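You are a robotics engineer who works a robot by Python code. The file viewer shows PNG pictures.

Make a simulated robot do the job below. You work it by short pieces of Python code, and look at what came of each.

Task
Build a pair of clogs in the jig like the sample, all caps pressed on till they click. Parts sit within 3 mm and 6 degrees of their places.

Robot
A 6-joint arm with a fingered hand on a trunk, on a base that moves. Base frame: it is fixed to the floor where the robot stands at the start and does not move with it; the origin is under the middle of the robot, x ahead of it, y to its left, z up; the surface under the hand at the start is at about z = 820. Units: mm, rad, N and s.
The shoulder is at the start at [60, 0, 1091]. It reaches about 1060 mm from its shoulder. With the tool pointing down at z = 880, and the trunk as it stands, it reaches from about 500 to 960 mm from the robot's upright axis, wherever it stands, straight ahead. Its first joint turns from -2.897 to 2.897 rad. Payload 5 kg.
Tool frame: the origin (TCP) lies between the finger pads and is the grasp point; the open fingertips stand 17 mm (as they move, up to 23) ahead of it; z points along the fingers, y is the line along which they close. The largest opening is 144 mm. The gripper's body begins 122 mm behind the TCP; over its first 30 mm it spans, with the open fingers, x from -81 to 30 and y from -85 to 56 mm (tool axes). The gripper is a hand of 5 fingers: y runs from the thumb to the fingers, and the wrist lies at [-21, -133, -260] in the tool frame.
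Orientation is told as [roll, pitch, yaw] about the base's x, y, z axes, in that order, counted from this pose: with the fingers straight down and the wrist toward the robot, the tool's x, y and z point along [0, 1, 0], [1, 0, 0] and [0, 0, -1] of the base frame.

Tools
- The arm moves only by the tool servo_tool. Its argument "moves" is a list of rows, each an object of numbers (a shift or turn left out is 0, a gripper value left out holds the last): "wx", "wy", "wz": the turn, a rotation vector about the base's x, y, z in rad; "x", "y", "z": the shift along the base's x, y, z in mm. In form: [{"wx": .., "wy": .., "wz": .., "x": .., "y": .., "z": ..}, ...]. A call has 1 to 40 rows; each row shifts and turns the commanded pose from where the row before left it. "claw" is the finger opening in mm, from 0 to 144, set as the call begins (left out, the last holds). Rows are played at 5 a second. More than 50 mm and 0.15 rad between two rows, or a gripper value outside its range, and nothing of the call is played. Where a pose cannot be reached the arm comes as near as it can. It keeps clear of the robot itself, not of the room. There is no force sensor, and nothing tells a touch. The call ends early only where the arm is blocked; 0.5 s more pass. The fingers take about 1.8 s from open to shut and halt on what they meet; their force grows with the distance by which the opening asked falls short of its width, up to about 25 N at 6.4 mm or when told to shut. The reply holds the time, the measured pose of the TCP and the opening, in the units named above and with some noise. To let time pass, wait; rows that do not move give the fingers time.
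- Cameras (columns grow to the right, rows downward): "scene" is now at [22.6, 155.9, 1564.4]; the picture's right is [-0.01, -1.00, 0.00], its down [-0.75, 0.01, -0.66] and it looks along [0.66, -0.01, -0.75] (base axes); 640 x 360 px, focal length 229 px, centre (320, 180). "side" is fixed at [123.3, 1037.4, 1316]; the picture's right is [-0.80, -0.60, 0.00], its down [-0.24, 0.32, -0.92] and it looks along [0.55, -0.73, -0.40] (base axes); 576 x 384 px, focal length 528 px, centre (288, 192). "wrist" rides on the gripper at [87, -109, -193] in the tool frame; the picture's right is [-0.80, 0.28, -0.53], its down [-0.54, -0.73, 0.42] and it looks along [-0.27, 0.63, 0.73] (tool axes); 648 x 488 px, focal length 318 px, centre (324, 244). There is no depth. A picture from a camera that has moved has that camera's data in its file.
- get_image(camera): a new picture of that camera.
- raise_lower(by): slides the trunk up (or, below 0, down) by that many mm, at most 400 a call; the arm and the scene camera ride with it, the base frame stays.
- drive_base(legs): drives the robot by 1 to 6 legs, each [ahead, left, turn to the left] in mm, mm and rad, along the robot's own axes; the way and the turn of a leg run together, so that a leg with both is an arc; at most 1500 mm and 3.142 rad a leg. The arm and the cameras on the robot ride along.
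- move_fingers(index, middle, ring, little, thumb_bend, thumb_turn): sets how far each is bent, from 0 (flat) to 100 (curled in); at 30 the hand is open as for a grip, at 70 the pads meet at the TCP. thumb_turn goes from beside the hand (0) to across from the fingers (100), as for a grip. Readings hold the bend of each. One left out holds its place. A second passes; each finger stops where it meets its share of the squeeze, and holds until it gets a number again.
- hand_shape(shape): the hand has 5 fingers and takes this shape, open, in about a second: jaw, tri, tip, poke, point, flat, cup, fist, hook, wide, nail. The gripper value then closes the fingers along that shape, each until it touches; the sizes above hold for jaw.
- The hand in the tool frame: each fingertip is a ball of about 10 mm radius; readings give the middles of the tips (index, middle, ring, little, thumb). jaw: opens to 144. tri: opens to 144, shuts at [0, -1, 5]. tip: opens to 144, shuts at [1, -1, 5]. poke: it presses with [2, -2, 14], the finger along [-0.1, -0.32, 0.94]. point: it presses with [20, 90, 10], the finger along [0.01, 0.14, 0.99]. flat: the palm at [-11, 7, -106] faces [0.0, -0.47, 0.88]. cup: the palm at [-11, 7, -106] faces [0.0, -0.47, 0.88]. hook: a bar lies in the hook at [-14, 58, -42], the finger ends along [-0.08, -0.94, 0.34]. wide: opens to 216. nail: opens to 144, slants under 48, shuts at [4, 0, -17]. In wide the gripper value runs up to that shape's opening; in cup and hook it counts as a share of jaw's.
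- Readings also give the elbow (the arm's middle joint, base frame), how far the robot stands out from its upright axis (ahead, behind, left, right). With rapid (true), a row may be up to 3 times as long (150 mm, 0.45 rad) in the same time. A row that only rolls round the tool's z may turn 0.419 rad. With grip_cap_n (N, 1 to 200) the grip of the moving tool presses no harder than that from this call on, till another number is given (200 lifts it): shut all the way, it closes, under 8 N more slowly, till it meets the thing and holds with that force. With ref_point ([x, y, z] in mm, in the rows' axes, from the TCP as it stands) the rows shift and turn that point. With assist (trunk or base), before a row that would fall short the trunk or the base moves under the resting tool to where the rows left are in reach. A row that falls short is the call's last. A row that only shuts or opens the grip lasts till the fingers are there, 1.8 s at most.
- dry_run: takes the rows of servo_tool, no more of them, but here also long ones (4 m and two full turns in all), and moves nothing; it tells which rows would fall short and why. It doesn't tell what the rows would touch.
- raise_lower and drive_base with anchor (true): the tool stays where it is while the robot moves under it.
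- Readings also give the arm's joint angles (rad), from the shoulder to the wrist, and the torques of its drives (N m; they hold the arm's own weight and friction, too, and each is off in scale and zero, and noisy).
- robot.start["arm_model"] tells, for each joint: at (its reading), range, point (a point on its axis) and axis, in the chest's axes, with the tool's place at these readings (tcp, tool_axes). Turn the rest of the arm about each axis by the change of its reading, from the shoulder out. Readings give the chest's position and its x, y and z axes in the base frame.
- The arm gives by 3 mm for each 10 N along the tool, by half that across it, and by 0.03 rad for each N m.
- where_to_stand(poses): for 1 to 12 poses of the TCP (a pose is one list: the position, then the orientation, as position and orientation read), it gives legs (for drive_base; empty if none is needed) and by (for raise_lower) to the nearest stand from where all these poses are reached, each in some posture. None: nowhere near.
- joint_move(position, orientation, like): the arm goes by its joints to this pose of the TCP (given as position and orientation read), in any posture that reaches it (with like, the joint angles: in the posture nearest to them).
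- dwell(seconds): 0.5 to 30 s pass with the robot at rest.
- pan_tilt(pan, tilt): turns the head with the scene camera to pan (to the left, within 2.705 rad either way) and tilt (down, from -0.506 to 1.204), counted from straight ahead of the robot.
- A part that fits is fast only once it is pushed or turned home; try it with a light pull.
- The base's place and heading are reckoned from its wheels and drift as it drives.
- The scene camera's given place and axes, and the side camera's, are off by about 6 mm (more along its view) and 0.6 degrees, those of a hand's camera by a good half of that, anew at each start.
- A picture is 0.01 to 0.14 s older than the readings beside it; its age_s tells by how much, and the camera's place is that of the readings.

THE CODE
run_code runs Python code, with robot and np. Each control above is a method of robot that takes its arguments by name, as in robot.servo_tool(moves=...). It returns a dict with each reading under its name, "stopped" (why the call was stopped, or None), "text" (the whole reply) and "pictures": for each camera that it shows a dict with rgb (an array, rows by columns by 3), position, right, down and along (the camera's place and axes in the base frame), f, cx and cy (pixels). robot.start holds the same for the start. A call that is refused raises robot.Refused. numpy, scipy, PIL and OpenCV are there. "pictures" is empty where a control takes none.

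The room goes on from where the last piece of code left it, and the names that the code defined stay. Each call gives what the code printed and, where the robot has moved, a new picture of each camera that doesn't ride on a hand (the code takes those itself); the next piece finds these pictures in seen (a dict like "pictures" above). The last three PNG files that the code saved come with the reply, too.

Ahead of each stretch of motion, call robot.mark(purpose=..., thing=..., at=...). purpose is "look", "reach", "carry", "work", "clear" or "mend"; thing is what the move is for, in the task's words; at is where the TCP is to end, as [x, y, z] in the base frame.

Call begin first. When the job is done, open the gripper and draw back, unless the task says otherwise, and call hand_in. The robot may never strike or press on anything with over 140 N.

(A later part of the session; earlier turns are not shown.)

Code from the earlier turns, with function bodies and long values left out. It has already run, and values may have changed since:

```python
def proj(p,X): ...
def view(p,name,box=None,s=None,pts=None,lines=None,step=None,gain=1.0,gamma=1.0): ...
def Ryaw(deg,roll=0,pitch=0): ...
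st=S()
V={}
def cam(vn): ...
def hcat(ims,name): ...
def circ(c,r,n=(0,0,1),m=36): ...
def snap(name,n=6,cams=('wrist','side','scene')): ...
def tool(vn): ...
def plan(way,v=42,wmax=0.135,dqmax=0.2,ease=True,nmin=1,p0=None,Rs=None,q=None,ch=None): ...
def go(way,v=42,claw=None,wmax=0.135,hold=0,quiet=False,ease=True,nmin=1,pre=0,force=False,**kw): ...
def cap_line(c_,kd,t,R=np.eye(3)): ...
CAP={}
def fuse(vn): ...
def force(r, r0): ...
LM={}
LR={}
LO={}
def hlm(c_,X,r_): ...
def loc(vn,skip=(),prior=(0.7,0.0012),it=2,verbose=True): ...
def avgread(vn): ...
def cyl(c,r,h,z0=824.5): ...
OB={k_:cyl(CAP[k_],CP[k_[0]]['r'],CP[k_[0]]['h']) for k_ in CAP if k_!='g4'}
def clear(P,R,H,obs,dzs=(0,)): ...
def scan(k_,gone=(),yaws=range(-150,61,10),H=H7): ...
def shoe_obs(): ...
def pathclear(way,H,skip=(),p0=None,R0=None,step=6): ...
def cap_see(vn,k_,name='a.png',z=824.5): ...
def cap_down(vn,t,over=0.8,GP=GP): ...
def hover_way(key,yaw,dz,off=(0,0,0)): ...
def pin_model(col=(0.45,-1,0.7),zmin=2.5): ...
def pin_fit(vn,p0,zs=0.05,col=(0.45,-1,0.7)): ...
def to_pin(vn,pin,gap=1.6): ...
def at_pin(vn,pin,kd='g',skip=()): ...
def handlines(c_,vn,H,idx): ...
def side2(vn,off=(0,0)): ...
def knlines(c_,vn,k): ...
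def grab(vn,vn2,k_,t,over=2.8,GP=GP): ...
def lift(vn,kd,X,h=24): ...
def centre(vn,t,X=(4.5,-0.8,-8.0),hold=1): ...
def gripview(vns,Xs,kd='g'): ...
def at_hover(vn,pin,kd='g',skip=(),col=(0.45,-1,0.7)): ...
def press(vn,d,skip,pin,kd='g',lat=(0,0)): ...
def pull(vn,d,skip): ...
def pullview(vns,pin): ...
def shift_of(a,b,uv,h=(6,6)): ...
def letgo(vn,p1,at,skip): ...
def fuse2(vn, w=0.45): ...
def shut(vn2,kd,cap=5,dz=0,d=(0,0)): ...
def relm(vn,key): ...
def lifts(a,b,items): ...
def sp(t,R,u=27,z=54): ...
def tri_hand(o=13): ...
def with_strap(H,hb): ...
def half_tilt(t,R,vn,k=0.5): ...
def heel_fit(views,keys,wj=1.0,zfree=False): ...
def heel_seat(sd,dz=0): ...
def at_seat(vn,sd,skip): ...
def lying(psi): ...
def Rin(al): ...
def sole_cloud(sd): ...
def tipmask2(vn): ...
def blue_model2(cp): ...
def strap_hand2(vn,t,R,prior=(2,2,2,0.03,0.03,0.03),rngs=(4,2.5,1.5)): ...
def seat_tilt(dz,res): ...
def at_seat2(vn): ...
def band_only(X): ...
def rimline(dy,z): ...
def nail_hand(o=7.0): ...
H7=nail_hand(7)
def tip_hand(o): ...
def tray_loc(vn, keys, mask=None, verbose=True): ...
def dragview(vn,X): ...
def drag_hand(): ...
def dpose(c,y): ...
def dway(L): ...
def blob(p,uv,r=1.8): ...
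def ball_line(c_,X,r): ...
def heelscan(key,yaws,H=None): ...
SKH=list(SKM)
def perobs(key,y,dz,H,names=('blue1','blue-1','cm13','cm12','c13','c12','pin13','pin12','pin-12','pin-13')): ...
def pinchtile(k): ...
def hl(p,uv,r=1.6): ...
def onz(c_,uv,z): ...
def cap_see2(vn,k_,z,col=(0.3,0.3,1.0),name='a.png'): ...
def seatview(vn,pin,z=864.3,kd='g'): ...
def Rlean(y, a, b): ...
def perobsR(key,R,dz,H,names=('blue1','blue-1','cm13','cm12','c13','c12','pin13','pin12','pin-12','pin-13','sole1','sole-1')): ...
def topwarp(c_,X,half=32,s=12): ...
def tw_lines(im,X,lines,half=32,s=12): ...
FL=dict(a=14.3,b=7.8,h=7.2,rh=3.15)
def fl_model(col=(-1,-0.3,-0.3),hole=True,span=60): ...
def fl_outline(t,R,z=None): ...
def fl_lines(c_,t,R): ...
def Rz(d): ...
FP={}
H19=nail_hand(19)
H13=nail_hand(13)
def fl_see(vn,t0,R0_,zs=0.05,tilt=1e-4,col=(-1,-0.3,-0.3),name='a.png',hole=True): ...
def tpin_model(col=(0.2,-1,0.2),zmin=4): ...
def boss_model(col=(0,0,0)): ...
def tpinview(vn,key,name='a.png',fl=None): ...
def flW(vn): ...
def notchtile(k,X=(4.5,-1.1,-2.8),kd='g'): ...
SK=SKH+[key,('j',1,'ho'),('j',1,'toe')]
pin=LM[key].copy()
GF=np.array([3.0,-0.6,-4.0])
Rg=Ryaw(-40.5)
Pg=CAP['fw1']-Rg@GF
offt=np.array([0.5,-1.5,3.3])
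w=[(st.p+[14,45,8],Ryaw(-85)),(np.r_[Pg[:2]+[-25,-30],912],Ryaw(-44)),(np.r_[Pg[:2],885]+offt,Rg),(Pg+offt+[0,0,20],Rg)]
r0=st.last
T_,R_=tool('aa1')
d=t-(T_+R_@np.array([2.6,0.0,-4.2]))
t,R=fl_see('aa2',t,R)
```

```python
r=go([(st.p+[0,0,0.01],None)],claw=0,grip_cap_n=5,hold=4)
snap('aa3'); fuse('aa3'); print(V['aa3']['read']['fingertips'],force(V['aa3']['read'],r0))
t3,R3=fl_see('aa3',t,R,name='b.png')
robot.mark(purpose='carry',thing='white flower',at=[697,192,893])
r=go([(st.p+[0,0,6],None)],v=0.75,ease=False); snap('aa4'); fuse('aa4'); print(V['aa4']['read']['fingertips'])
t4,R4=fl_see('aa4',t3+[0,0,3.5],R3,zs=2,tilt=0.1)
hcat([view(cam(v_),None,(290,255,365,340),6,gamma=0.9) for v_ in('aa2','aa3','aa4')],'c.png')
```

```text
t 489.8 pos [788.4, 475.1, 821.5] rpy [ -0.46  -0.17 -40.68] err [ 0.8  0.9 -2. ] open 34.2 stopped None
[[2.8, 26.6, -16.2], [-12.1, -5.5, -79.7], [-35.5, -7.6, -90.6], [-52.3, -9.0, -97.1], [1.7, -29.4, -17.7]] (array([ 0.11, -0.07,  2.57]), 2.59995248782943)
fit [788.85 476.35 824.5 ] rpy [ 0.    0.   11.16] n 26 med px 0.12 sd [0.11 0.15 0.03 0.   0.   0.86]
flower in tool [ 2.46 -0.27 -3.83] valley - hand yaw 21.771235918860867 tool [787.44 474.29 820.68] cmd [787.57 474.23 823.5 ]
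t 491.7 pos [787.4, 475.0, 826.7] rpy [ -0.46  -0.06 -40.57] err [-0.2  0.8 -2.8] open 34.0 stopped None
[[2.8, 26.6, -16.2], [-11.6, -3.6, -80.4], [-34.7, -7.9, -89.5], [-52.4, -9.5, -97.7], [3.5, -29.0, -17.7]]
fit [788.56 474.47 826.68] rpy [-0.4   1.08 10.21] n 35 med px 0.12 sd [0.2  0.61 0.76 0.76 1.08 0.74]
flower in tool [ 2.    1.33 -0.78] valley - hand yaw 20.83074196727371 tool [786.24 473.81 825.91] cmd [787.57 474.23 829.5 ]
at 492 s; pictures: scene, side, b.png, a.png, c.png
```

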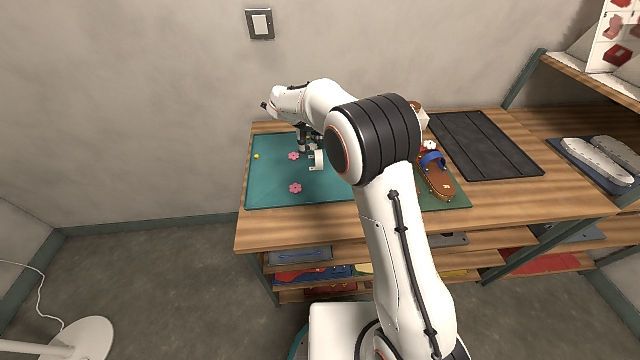

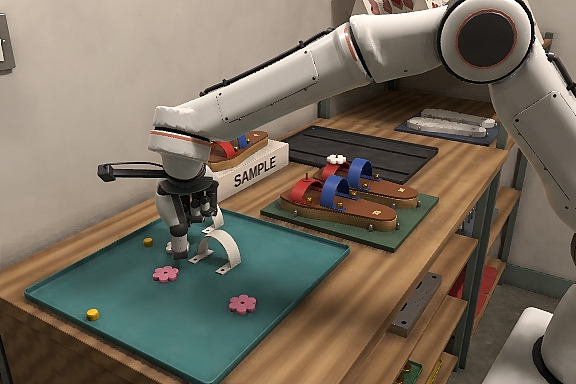

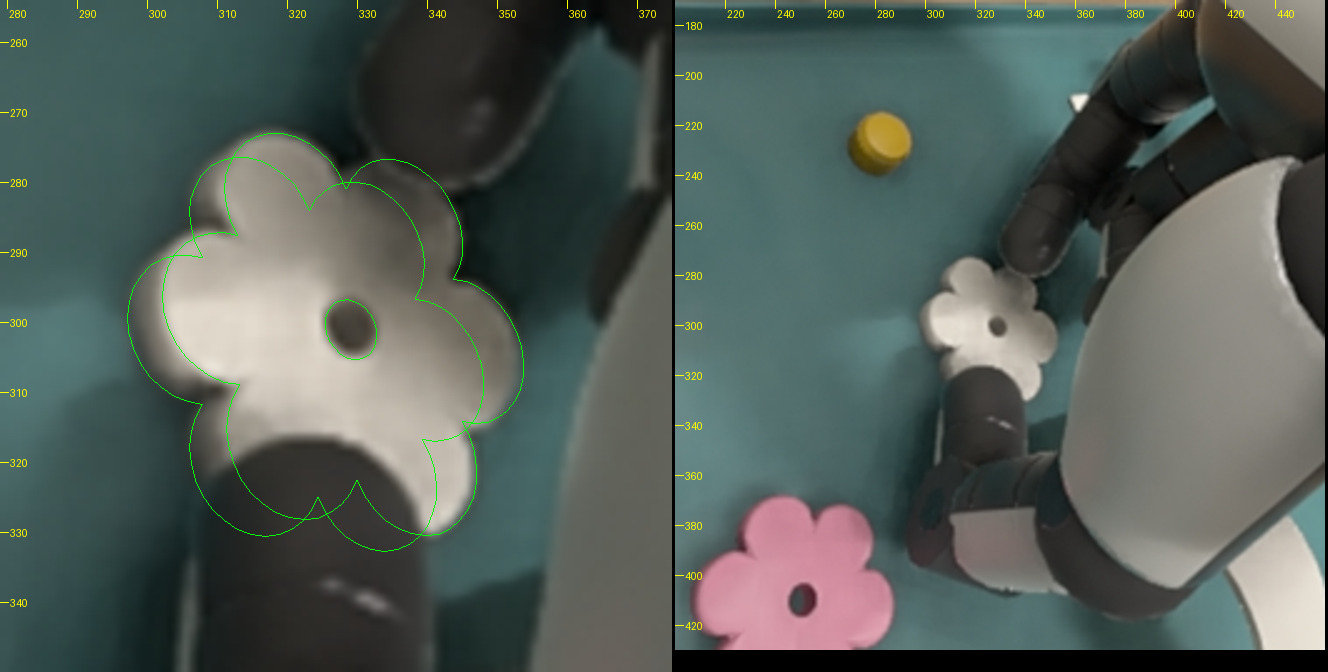

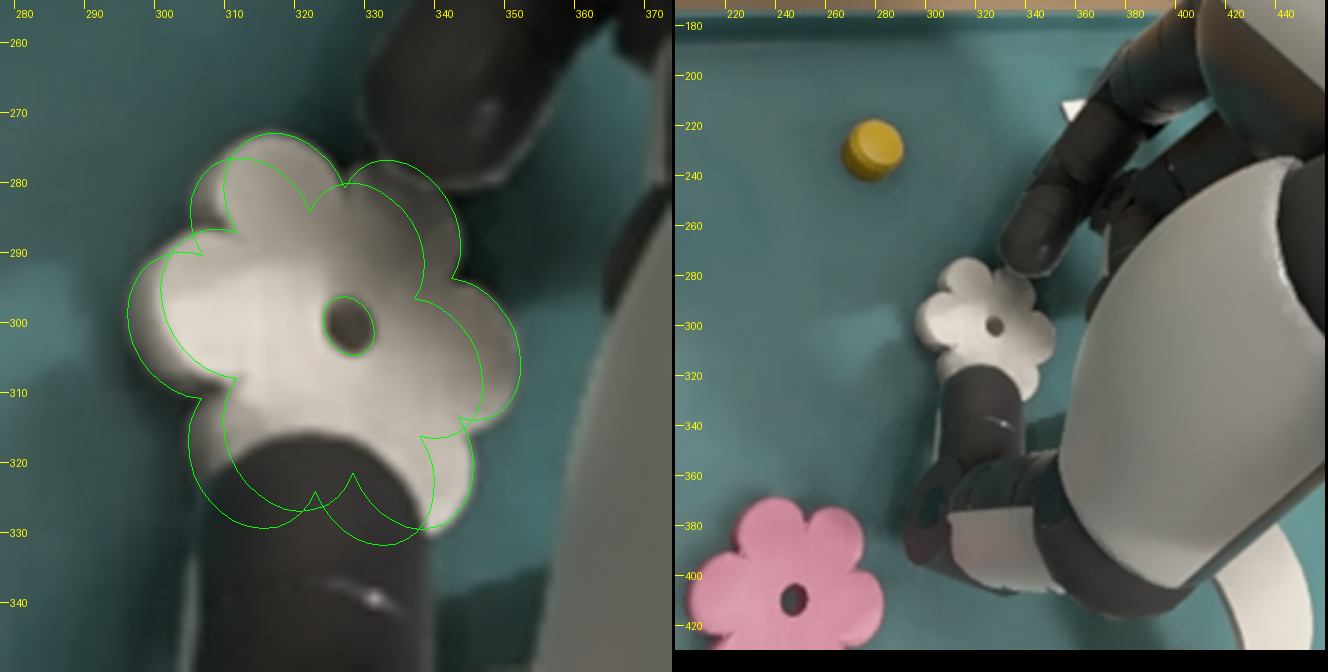

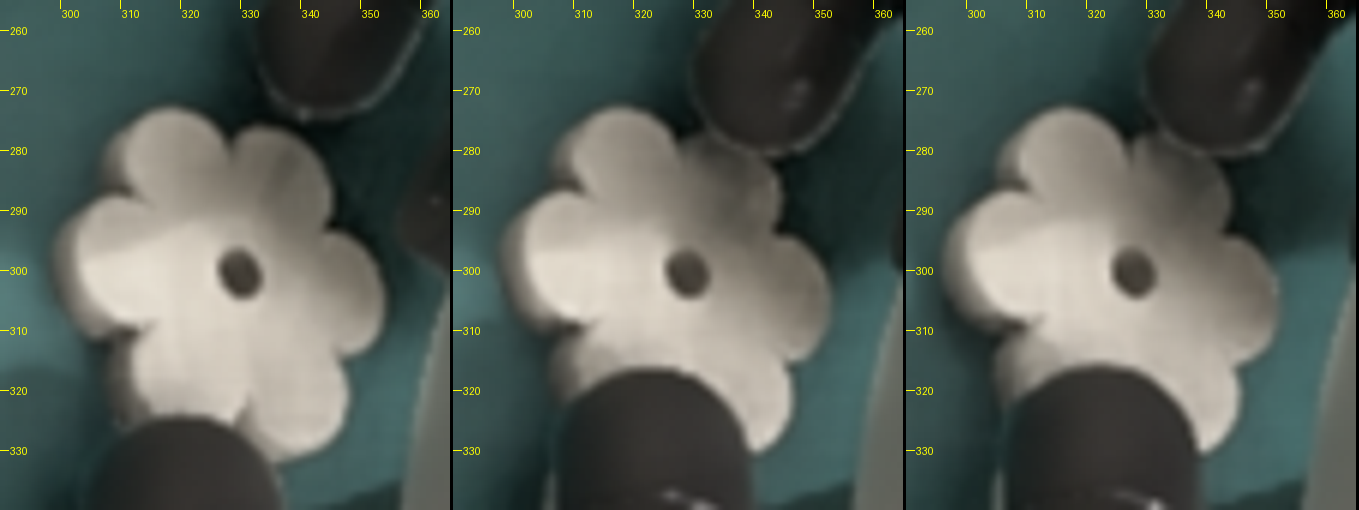

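```python
r=go([(st.p+[0,0,24],None)],v=4,ease=False); snap('aa5'); fuse('aa5'); print(V['aa5']['read']['fingertips'])
for v_ in('aa4','aa5'):
    T_,R_=tool(v_); t5,R5=fl_see(v_,T_+R_@np.array([3.0,0,-3.2]),R4,zs=0.05,tilt=0.03)
hcat([view(cam(v_),None,(290,255,365,340),6,gamma=0.9) for v_ in('aa3','aa4','aa5')],'c.png')
```

```text
t 493.2 pos [787.9, 475.2, 852.3] rpy [ -0.4   -0.06 -40.51] err [ 0.3  1.  -1.2] open 34.0 stopped None
[[2.8, 26.6, -16.2], [-11.6, -3.6, -80.4], [-34.7, -7.9, -89.5], [-52.4, -9.5, -97.7], [3.5, -29.0, -17.7]]
fit [787.9  476.27 829.09] rpy [ 0.41  1.45 10.04] n 35 med px 0.09 sd [0.12 0.1  0.03 0.61 0.96 0.59]
flower in tool [ 2.92 -0.34 -3.2 ] valley - hand yaw 20.660826197369175 tool [786.24 473.81 825.91] cmd [787.57 474.23 853.5 ]
fit [788.24 476.71 853.93] rpy [-0.16  1.25 10.06] n 36 med px 0.14 sd [0.16 0.17 0.03 0.76 0.83 0.6 ]
flower in tool [ 3.08 -0.25 -3.2 ] valley - hand yaw 20.72525209263094 tool [786.42 474.19 850.76] cmd [787.57 474.23 853.5 ]
at 493 s; pictures: scene, side, a.png, c.png
```

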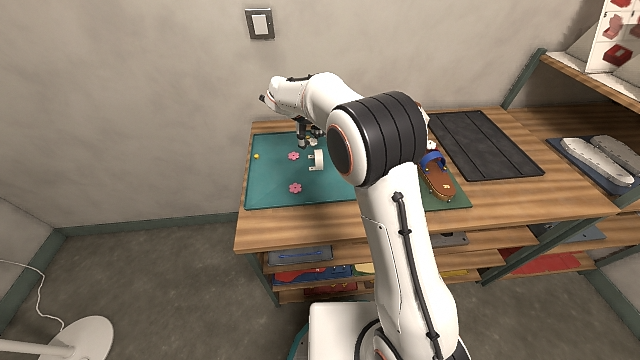

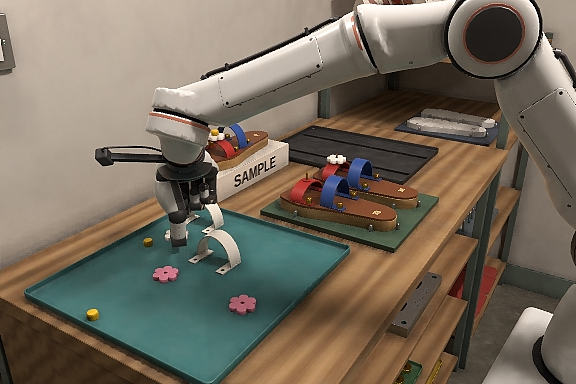

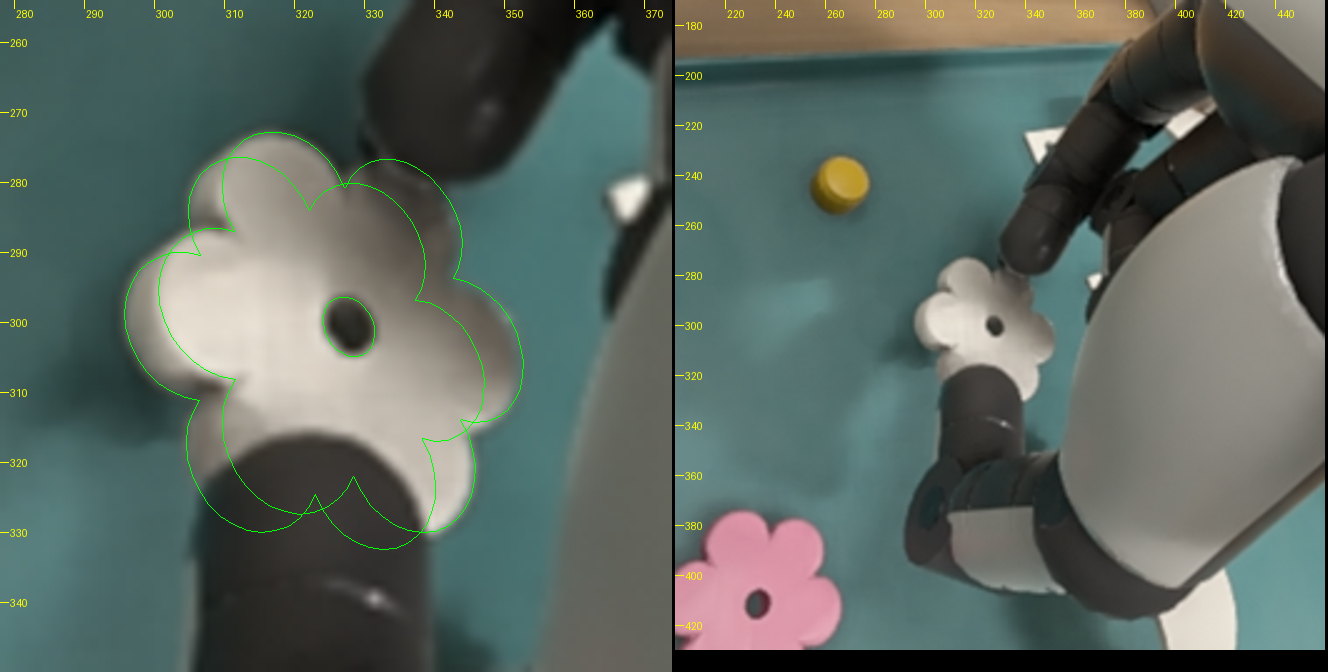

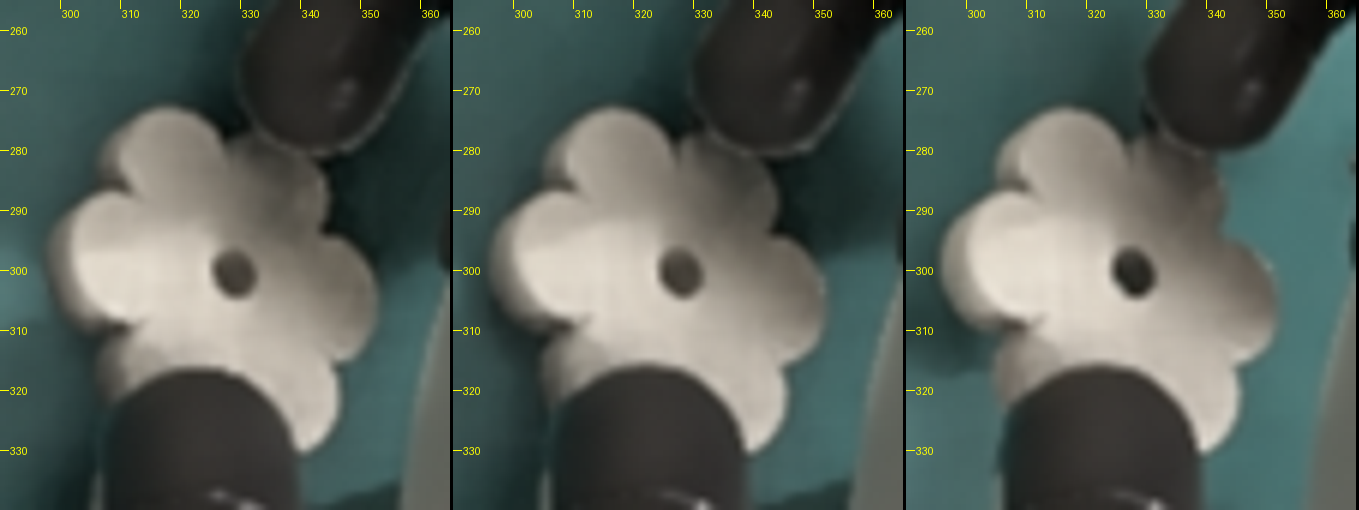

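```python
Xf=np.array([3.05,-0.25,-3.2]); dyf=20.7; OB.pop('fw1',None)
key=('t',1); Rh=Ryaw(-74.5); Ph=LM[key]+[0,0,2+38]-Rh@Xf+[1.0,-1.5,3.3]
P0=np.r_[LM[key][:2],895.4]-Rh@Xf; print({n:round(float(clear(P0,Rh,H19,{n:OB[n]})[0]),1) for n in OB if clear(P0,Rh,H19,{n:OB[n]})[0]<20})
w=[(st.p+[-2,-4,40],None),(st.p+[-14,-45,78],Ryaw(-45)),(Ph+[8,30,1],Rh),(Ph,Rh)]
print(pathclear(w,H13),plan(w,[14,24,30,14])[3])
go(w,v=[14,24,30,14],wmax=0.11,hold=1)
SK=SKH+[('j',1,'ho')]
snap('aa6',n=10); loc('aa6',skip=SK); print(list(LO['aa6']),V['aa6']['read']['opening'])
for k_ in LO['aa6']: print(k_,np.round(LO['aa6'][k_]-proj(cam('aa6'),hlm(cam('aa6'),LM[k_],LR[k_])),2))
tpinview('aa6',key,fl=flW('aa6')); print(flW('aa6')[0]-LM[key]-[0,0,2])
T_,R_=tool('aa6'); fl_see('aa6',*flW('aa6'),zs=0.05,tilt=0.03,col=(-0.2,-1,-1),name='b.png')
```

```text
{'red1': 12.0}
[(np.float64(31.2), 'w2'), (np.float64(50.8), 'w2'), (np.float64(51.1), 'red1'), (np.float64(50.2), 'red1')] {'n': 16, 'err': np.float64(0.0), 'q6': np.float64(1.14), 'marg': np.float64(0.92), 'q': array([-0.03,  0.24,  1.64, -1.08,  1.39,  1.17])}
t 497.1 pos [696.7, 189.8, 948.4] rpy [ -0.52   0.11 -74.43] err [-1.8 -0.6 -2.4] open 32.7 stopped None
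loc aa6 3 [ 0.36  0.69  0.38  0.   -0.02 -0.03] rms 0.36 []
[('j', 1, 'toe'), ('j', 1, 'fo'), ('j', -1, 'toe')] 32.7
('j', 1, 'toe') [0.12 0.42]
('j', 1, 'fo') [ 0.19 -0.38]
('j', -1, 'toe') [-0.65  0.04]
[-1.46 -1.81 38.97]
fit [699.46 192.09 951.67] rpy [ -0.84   0.13 -22.58] n 37 med px 0.1 sd [0.16 0.13 0.03 0.78 0.99 0.73]
flower in tool [ 3.79 -0.98 -3.2 ] valley - hand yaw 21.96568760748461 tool [696.04 190.13 948.5 ] cmd [698.53 190.44 950.8 ]
at 497 s; pictures: scene, side, a.png, b.png
```

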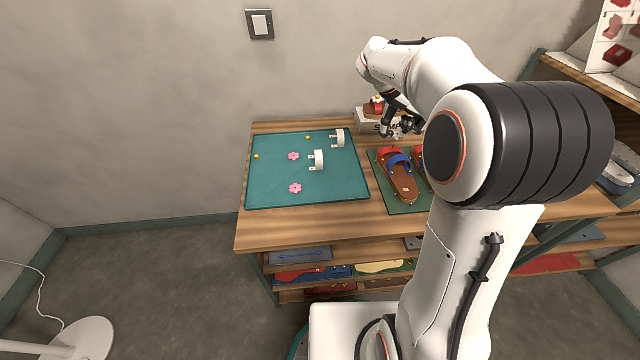

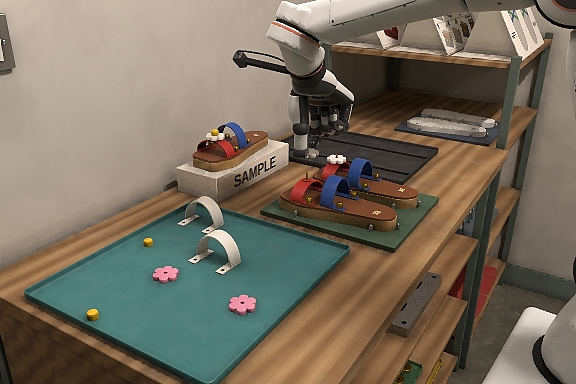

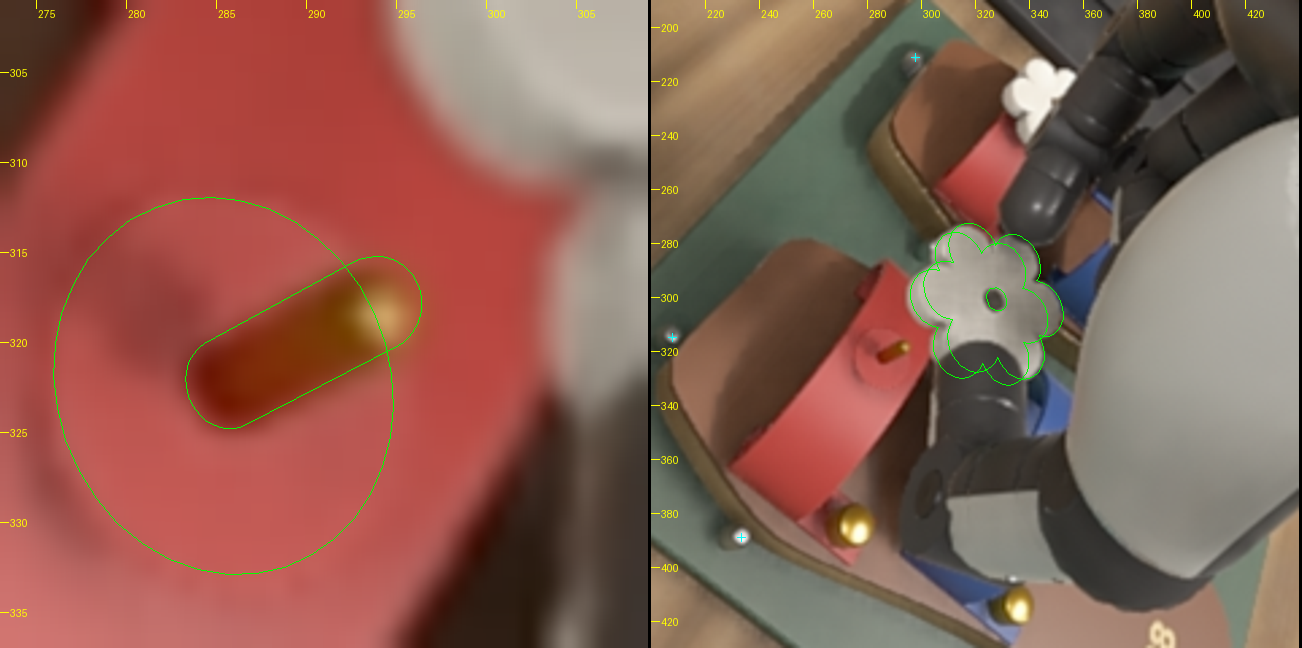

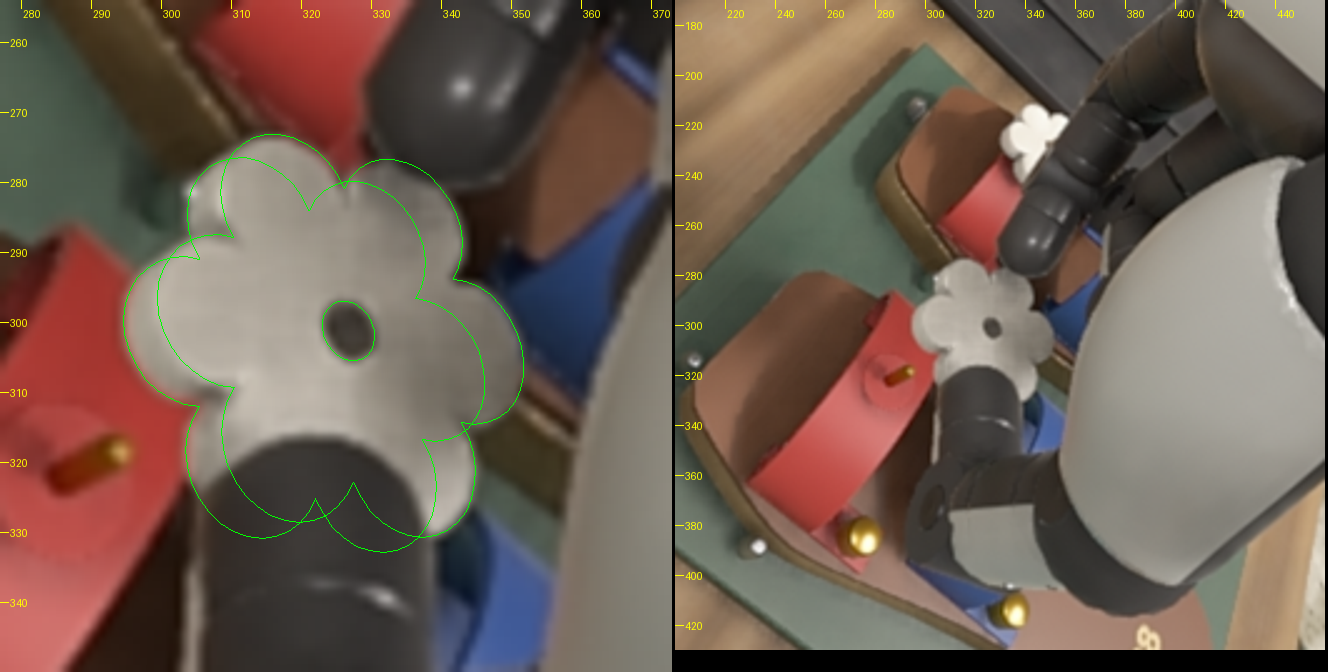

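```python
Xf=np.array([3.3,-0.4,-2.2]); dyf=22.0
pin=LM[key]; r0=st.last
d=pin+[0,0,2+2.5]-flW('aa6')[0]; print(d)
d[:2]*=0.85
robot.mark(purpose='carry',thing='white flower',at=list(map(float,st.p+d+[0,0,-20])))
Rh2=Ryaw(-76.5)
print(np.abs(Rh-st.R).max())
go([(st.p+[d[0],d[1],d[2]*0.5],Rh2),(st.p+d,Rh2)],v=9,hold=1)
snap('aa7'); loc('aa7',skip=SK)
tf,Rf=flW('aa7'); print('fl-pin',tf-pin)
t,R=fl_see('aa7',tf,Rf,zs=0.05)
print(t-pin)
sv=side2('aa7',(0.9,0)); uv=proj(sv,pin); b=view(sv,None,(uv[0]-25,uv[1]-25,uv[0]+25,uv[1]+20),16,gamma=0.8,lines=fl_lines(sv,tf,Rf)+[cap_line(sv,'tpin',np.r_[pin[:2],895.4])]); hcat([b],'b.png')
```

```text
[  1.27   1.6  -35.47]
0.0
t 498.3 pos [699.4, 191.3, 912.2] rpy [ -0.34   0.11 -76.32] err [-0.2 -0.5 -3.1] open 32.7 stopped None
loc aa7 4 [-0.14 -0.01  0.33 -0.02  0.   -0.05] rms 0.51 [(('j', -1, 'toe'), [1.3, 0.2])]
fl-pin [0.99 0.31 3.43]
fit [701.5  193.47 914.13] rpy [ -0.     0.   -23.94] n 38 med px 0.15 sd [0.09 0.13 0.03 0.   0.   0.56]
flower in tool [ 3.44 -0.52 -2.2 ] valley - hand yaw 22.435593537332835 tool [698.26 192.15 911.96] cmd [699.61 191.81 915.33]
[1.1  0.47 3.43]
at 498 s; pictures: scene, side, a.png, b.png
```

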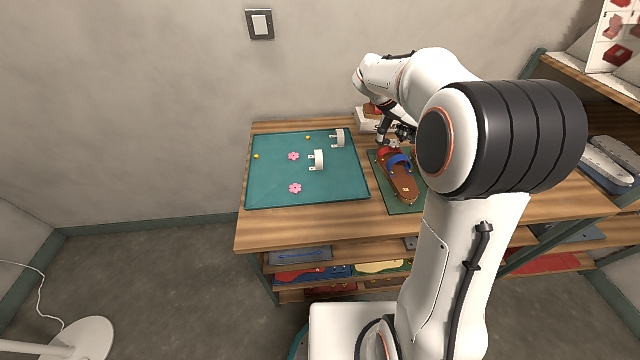

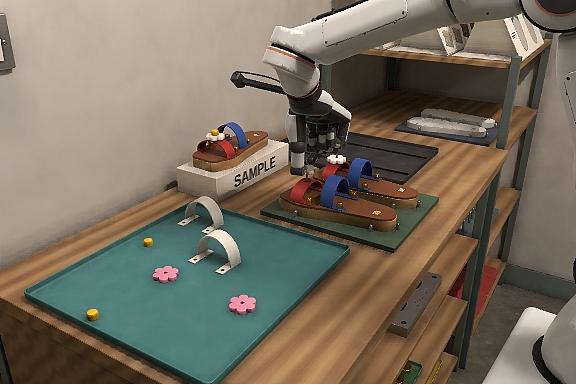

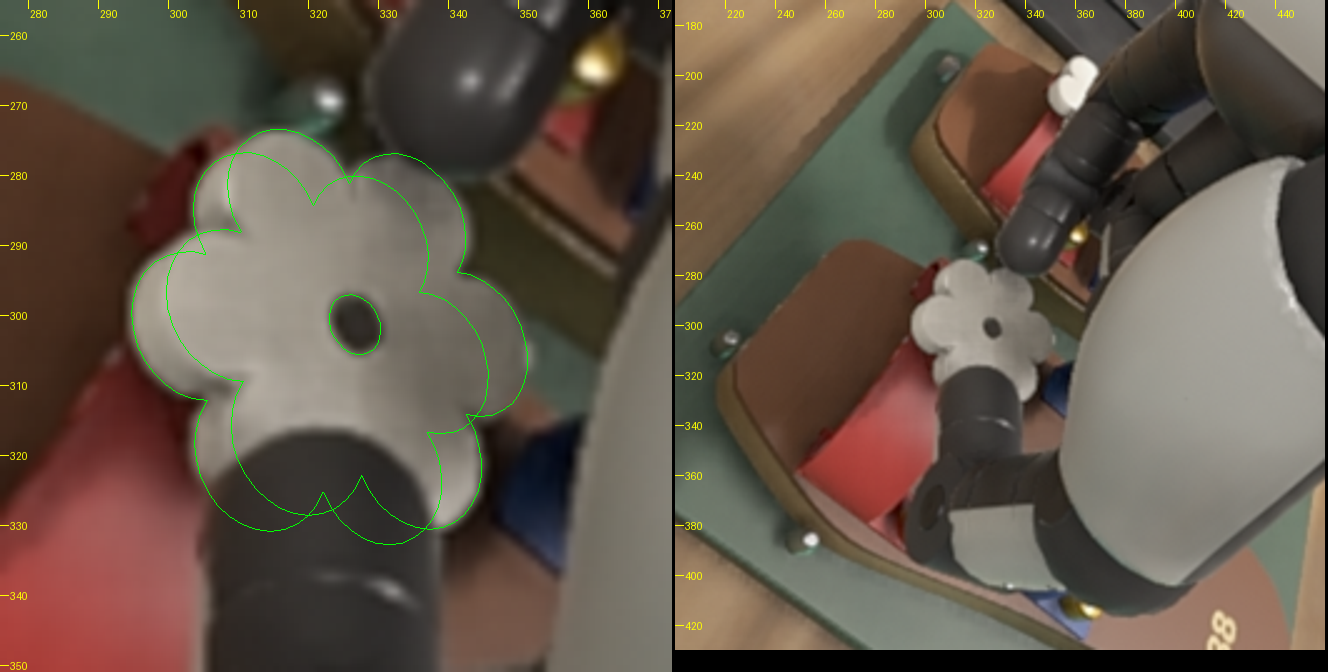

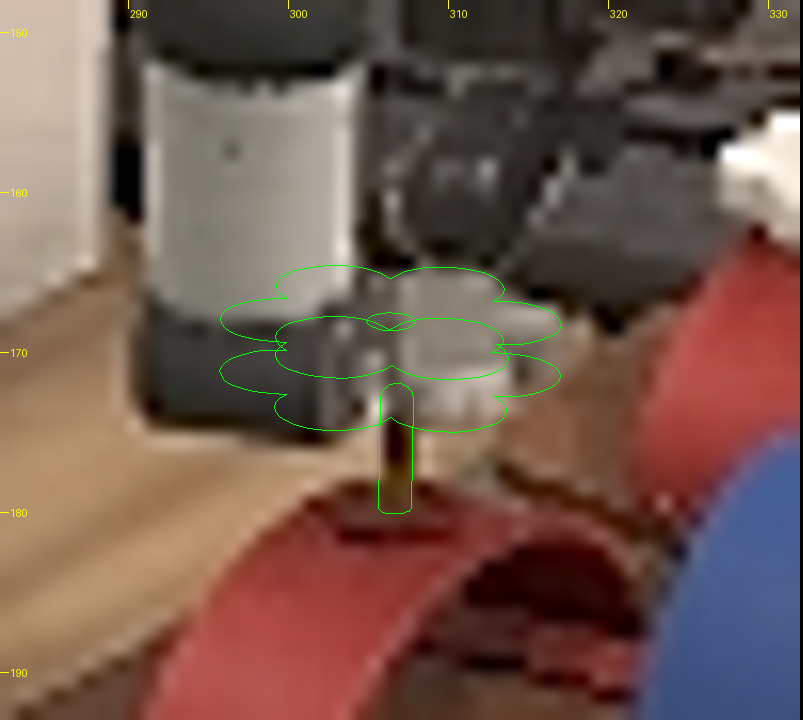

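```python
Xf=np.array([3.44,-0.52,-2.2]); dyf=22.4
p1=st.p+[-1.0,-0.25,0]
go([(p1,None),(p1+[0,0,-7.6],None)],v=1.6,ease=False,hold=1)
snap('aa8'); loc('aa8',skip=SK)
print('force',force(st.last,r0))
tf,Rf=flW('aa8'); print('fl-pin',tf-pin)
t,R=fl_see('aa8',tf,Rf,zs=0.4,tilt=0.03,hole=False)
print(t-pin)
sv=side2('aa8',(0.9,0)); uv=proj(sv,pin); b=view(sv,None,(uv[0]-25,uv[1]-25,uv[0]+25,uv[1]+20),16,gamma=0.8,lines=fl_lines(sv,tf,Rf)+[cap_line(sv,'tpin',np.r_[pin[:2],895.4])]); hcat([b],'b.png')
```

```text
t 500.1 pos [697.3, 192.7, 905.7] rpy [ -0.34   0.   -76.32] err [-1.3  1.1 -2. ] open 32.7 stopped None
loc aa8 4 [ 0.05  0.02  0.57 -0.01 -0.    0.04] rms 0.27 []
force (array([ 3.38, -0.29, -2.51]), -1.1327016548775928)
fl-pin [-0.09  0.65 -3.52]
fit [700.12 193.56 907.14] rpy [ -1.22   1.53 -25.36] n 27 med px 0.08 sd [0.13 0.2  0.21 0.65 0.99 0.58]
flower in tool [ 3.23 -0.47 -2.16] valley - hand yaw 21.0275920326972 tool [697.08 192.33 905.  ] cmd [698.61 191.56 907.73]
[-0.28  0.56 -3.56]
at 500 s; pictures: scene, side, a.png, b.png
```

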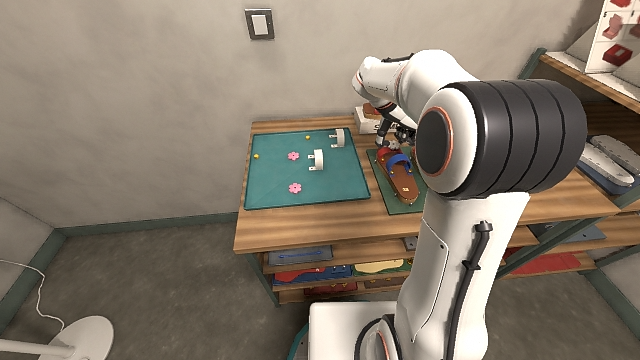

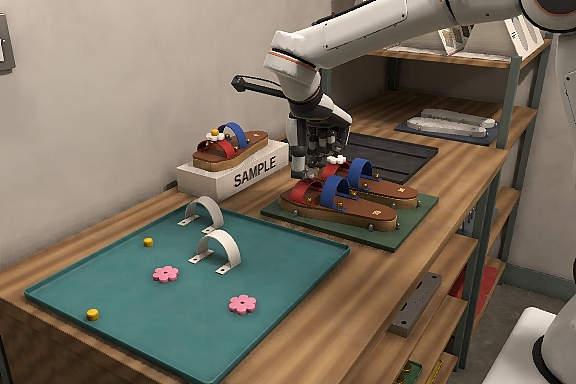

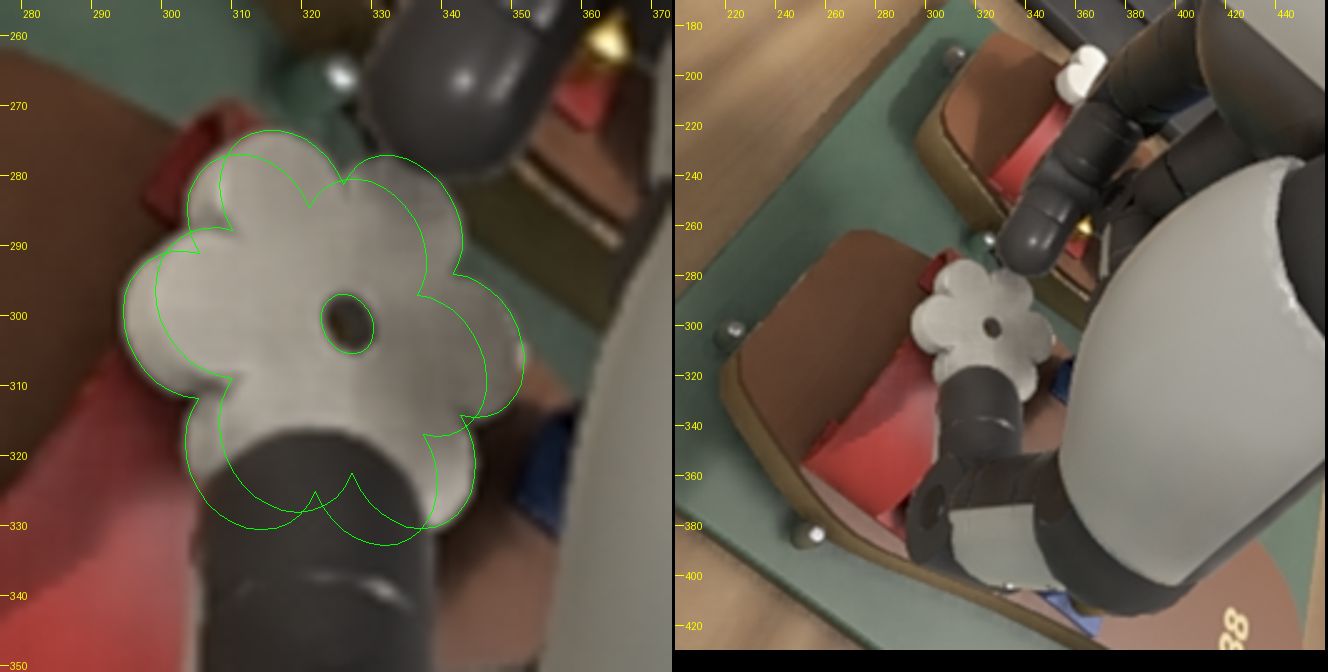

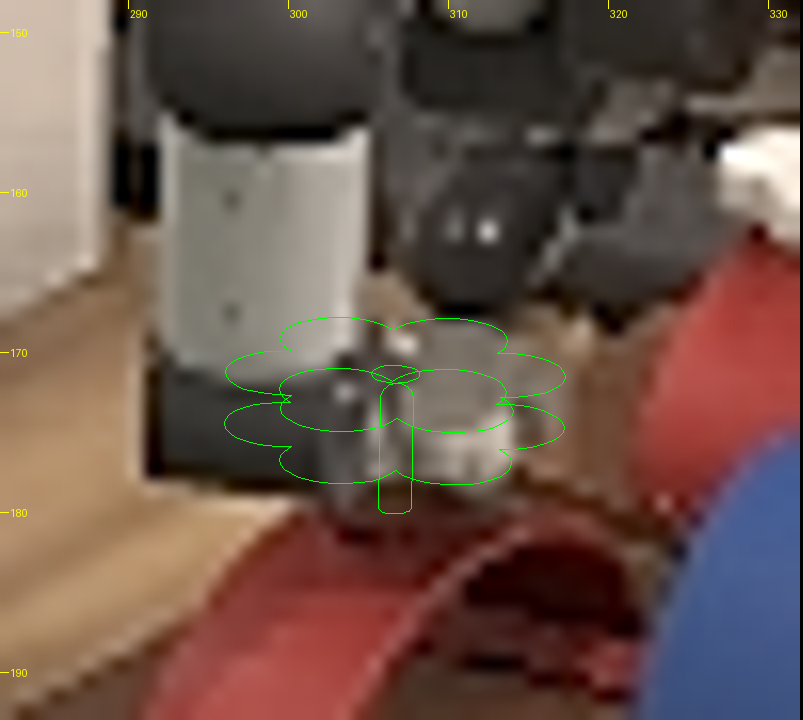

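```python
r0=st.last
p1=st.p+[0.1,-0.3,-12.6]
go([(p1,None)],v=2.4,ease=False,hold=1)
snap('aa9'); loc('aa9',skip=SK)
print('force',force(st.last,r0))
tf,Rf=flW('aa9'); print('fl',tf,'fl-pin',tf-pin)
t,R=fl_see('aa9',tf,Rf,zs=0.4,tilt=0.03,hole=False)
print(t-pin)
sv=side2('aa9',(0.9,0)); uv=proj(sv,pin); b=view(sv,None,(uv[0]-25,uv[1]-25,uv[0]+25,uv[1]+20),16,gamma=0.8,lines=fl_lines(sv,tf,Rf)+[cap_line(sv,'tpin',np.r_[pin[:2],895.4])]); hcat([b],'b.png')
```

```text
t 501.6 pos [697.7, 192.2, 894.1] rpy [ -0.29   0.   -76.26] err [-1.   0.9 -1. ] open 33.2 stopped None
loc aa9 3 [ 0.   -0.12  0.45 -0.01 -0.   -0.  ] rms 0.23 []
force (array([ 0.78, -0.84,  2.69]), 3.0447724050435063)
fl [700.78 192.96 896.52] fl-pin [  0.38  -0.04 -14.18]
fit [700.89 192.17 896.48] rpy [  0.27  -0.05 -26.05] n 26 med px 0.09 sd [0.11 0.19 0.2  0.53 0.62 0.5 ]
flower in tool [ 3.36  0.28 -2.16] valley - hand yaw 20.35527138188408 tool [697.54 191.64 894.35] cmd [698.71 191.26 895.13]
[  0.49  -0.83 -14.22]
at 502 s; pictures: scene, side, a.png, b.png
```

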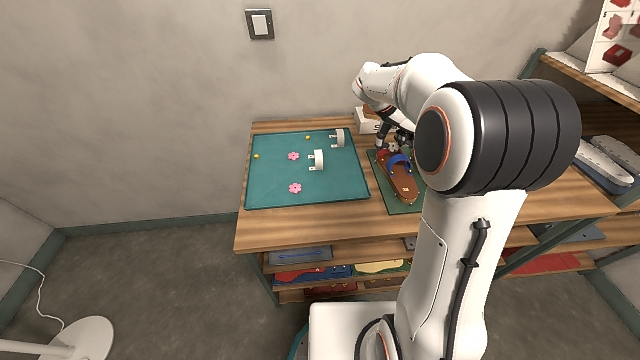

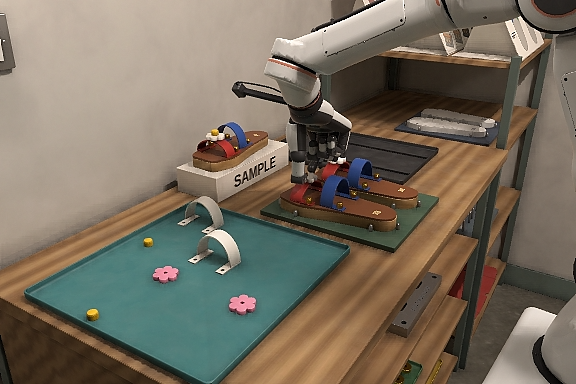

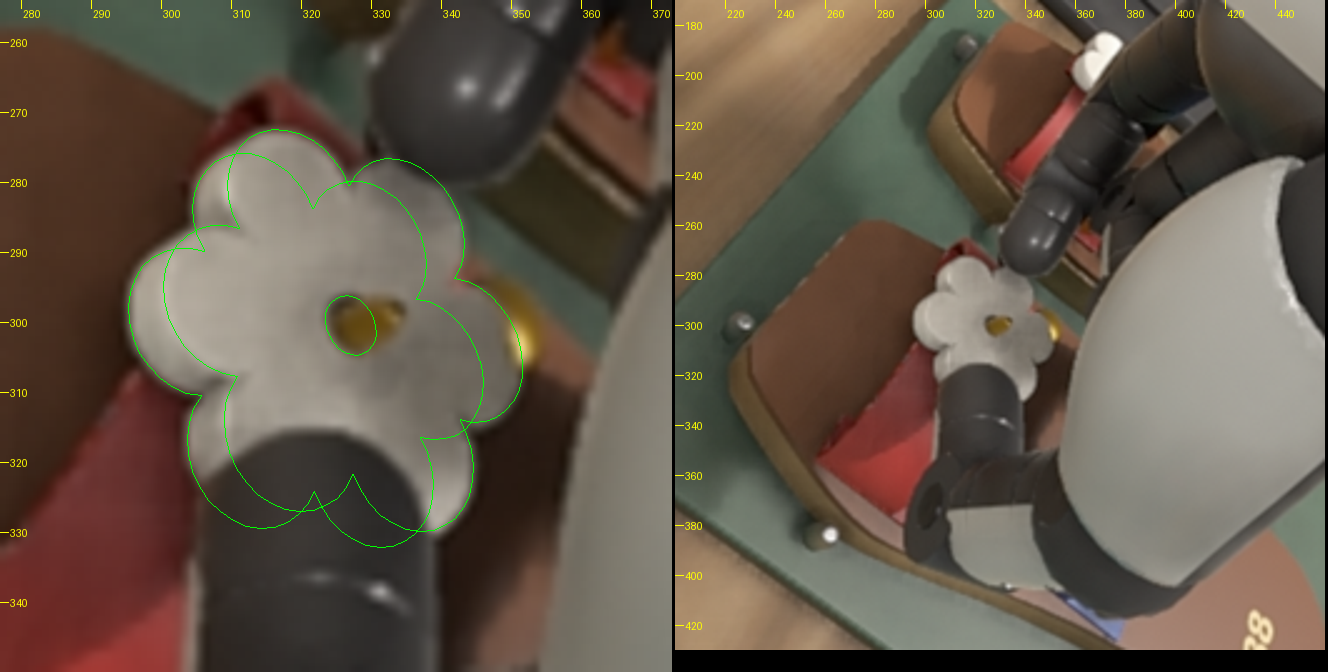

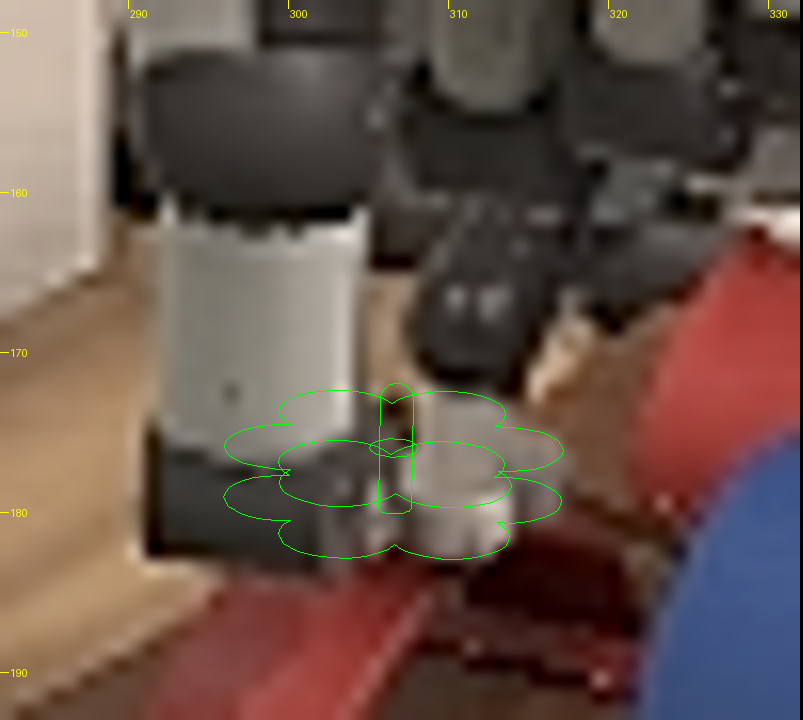

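```python
c_=cam('aa9'); uv=proj(c_,t+[0,0,10])
a=view(c_,None,(uv[0]-14,uv[1]-14,uv[0]+14,uv[1]+14),22,gamma=0.8,lines=[cap_line(c_,'tpin',np.r_[pin[:2],895.4]),proj(c_,circ([0,0,FL['h']],FL['rh'],m=25)@R.T+t)],step=5)
print([k for k in V if k.startswith(('z','aa'))][-30:])
print(FL, proj(c_,pin))
hcat([a],'a.png')
for vn in [k for k in V if k.startswith('z')][-8:]: print(vn, tool(vn)[0], V[vn]['read']['opening'])
```

```text
['z12', 'z12_side', 'z12_scene', 'aa1', 'aa1_side', 'aa1_scene', 'aa2', 'aa2_side', 'aa2_scene', 'aa3', 'aa3_side', 'aa3_scene', 'aa4', 'aa4_side', 'aa4_scene', 'aa5', 'aa5_side', 'aa5_scene', 'aa6', 'aa6_side', 'aa6_scene', 'aa7', 'aa7_side', 'aa7_scene', 'aa8', 'aa8_side', 'aa8_scene', 'aa9', 'aa9_side', 'aa9_scene']
{'a': 14.3, 'b': 7.8, 'h': 7.2, 'rh': 3.15} [332.49 298.86]
z10_side [ 242.41  883.35 1176.46] 2.2
z10_scene [ 197.39  453.39 1226.69] 2.2
z11 [604.64 208.79 864.23] 22.8
z11_side [ 242.41  883.35 1176.46] 22.8
z11_scene [ 197.22  453.47 1226.81] 22.8
z12 [601.14 218.59 915.96] 22.8
z12_side [ 242.41  883.35 1176.46] 22.8
z12_scene [ 197.22  453.47 1226.81] 22.8
at 502 s; pictures: a.png
```

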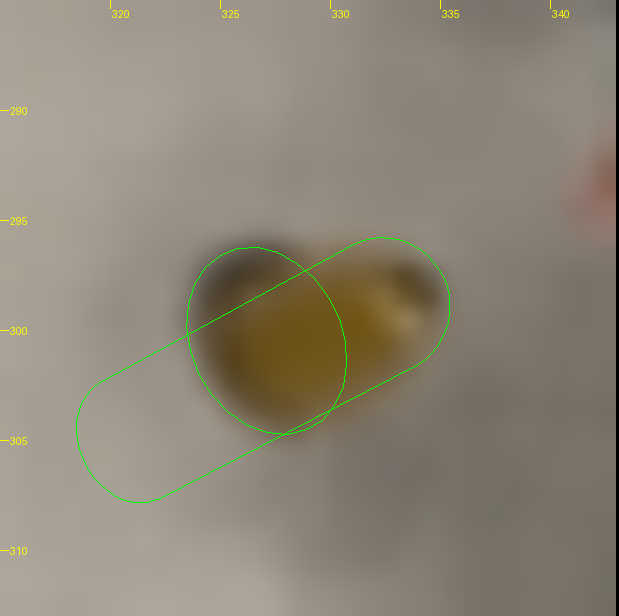

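```python
robot.mark(purpose='clear',thing='white flower',at=list(map(float,st.p+[0,0,45])))
go([(st.p+[0,0,0.9],None)],v=2,ease=False)
r=robot.servo_tool(moves=[dict(x=0.0)],claw=46,grip_cap_n=25); st.last=r; print(r['opening'])
snap('aa10'); loc('aa10',skip=SK)
t,R=fl_see('aa10',np.r_[pin[:2],895.4],R,zs=0.5,tilt=0.05,col=(-0.2,-1,-1),hole=False)
print(t-pin)
```

```text
t 502.0 pos [697.6, 192.3, 894.2] rpy [ -0.29   0.   -76.26] err [-1.1  1.  -1.8] open 33.2 stopped None
44.1
loc aa10 3 [ 0.34 -0.42  0.82 -0.06 -0.02 -0.03] rms 0.26 []
fit [700.11 192.13 895.51] rpy [ -0.15   0.98 -26.36] n 35 med px 0.08 sd [0.12 0.25 0.3  0.43 0.8  0.44]
flower in tool [ 2.73  0.39 -2.15] valley - hand yaw 19.959402011366507 tool [697.34 191.86 893.38] cmd [698.71 191.26 896.03]
[ -0.29  -0.87 -15.19]
at 504 s; pictures: scene, side, a.png
```

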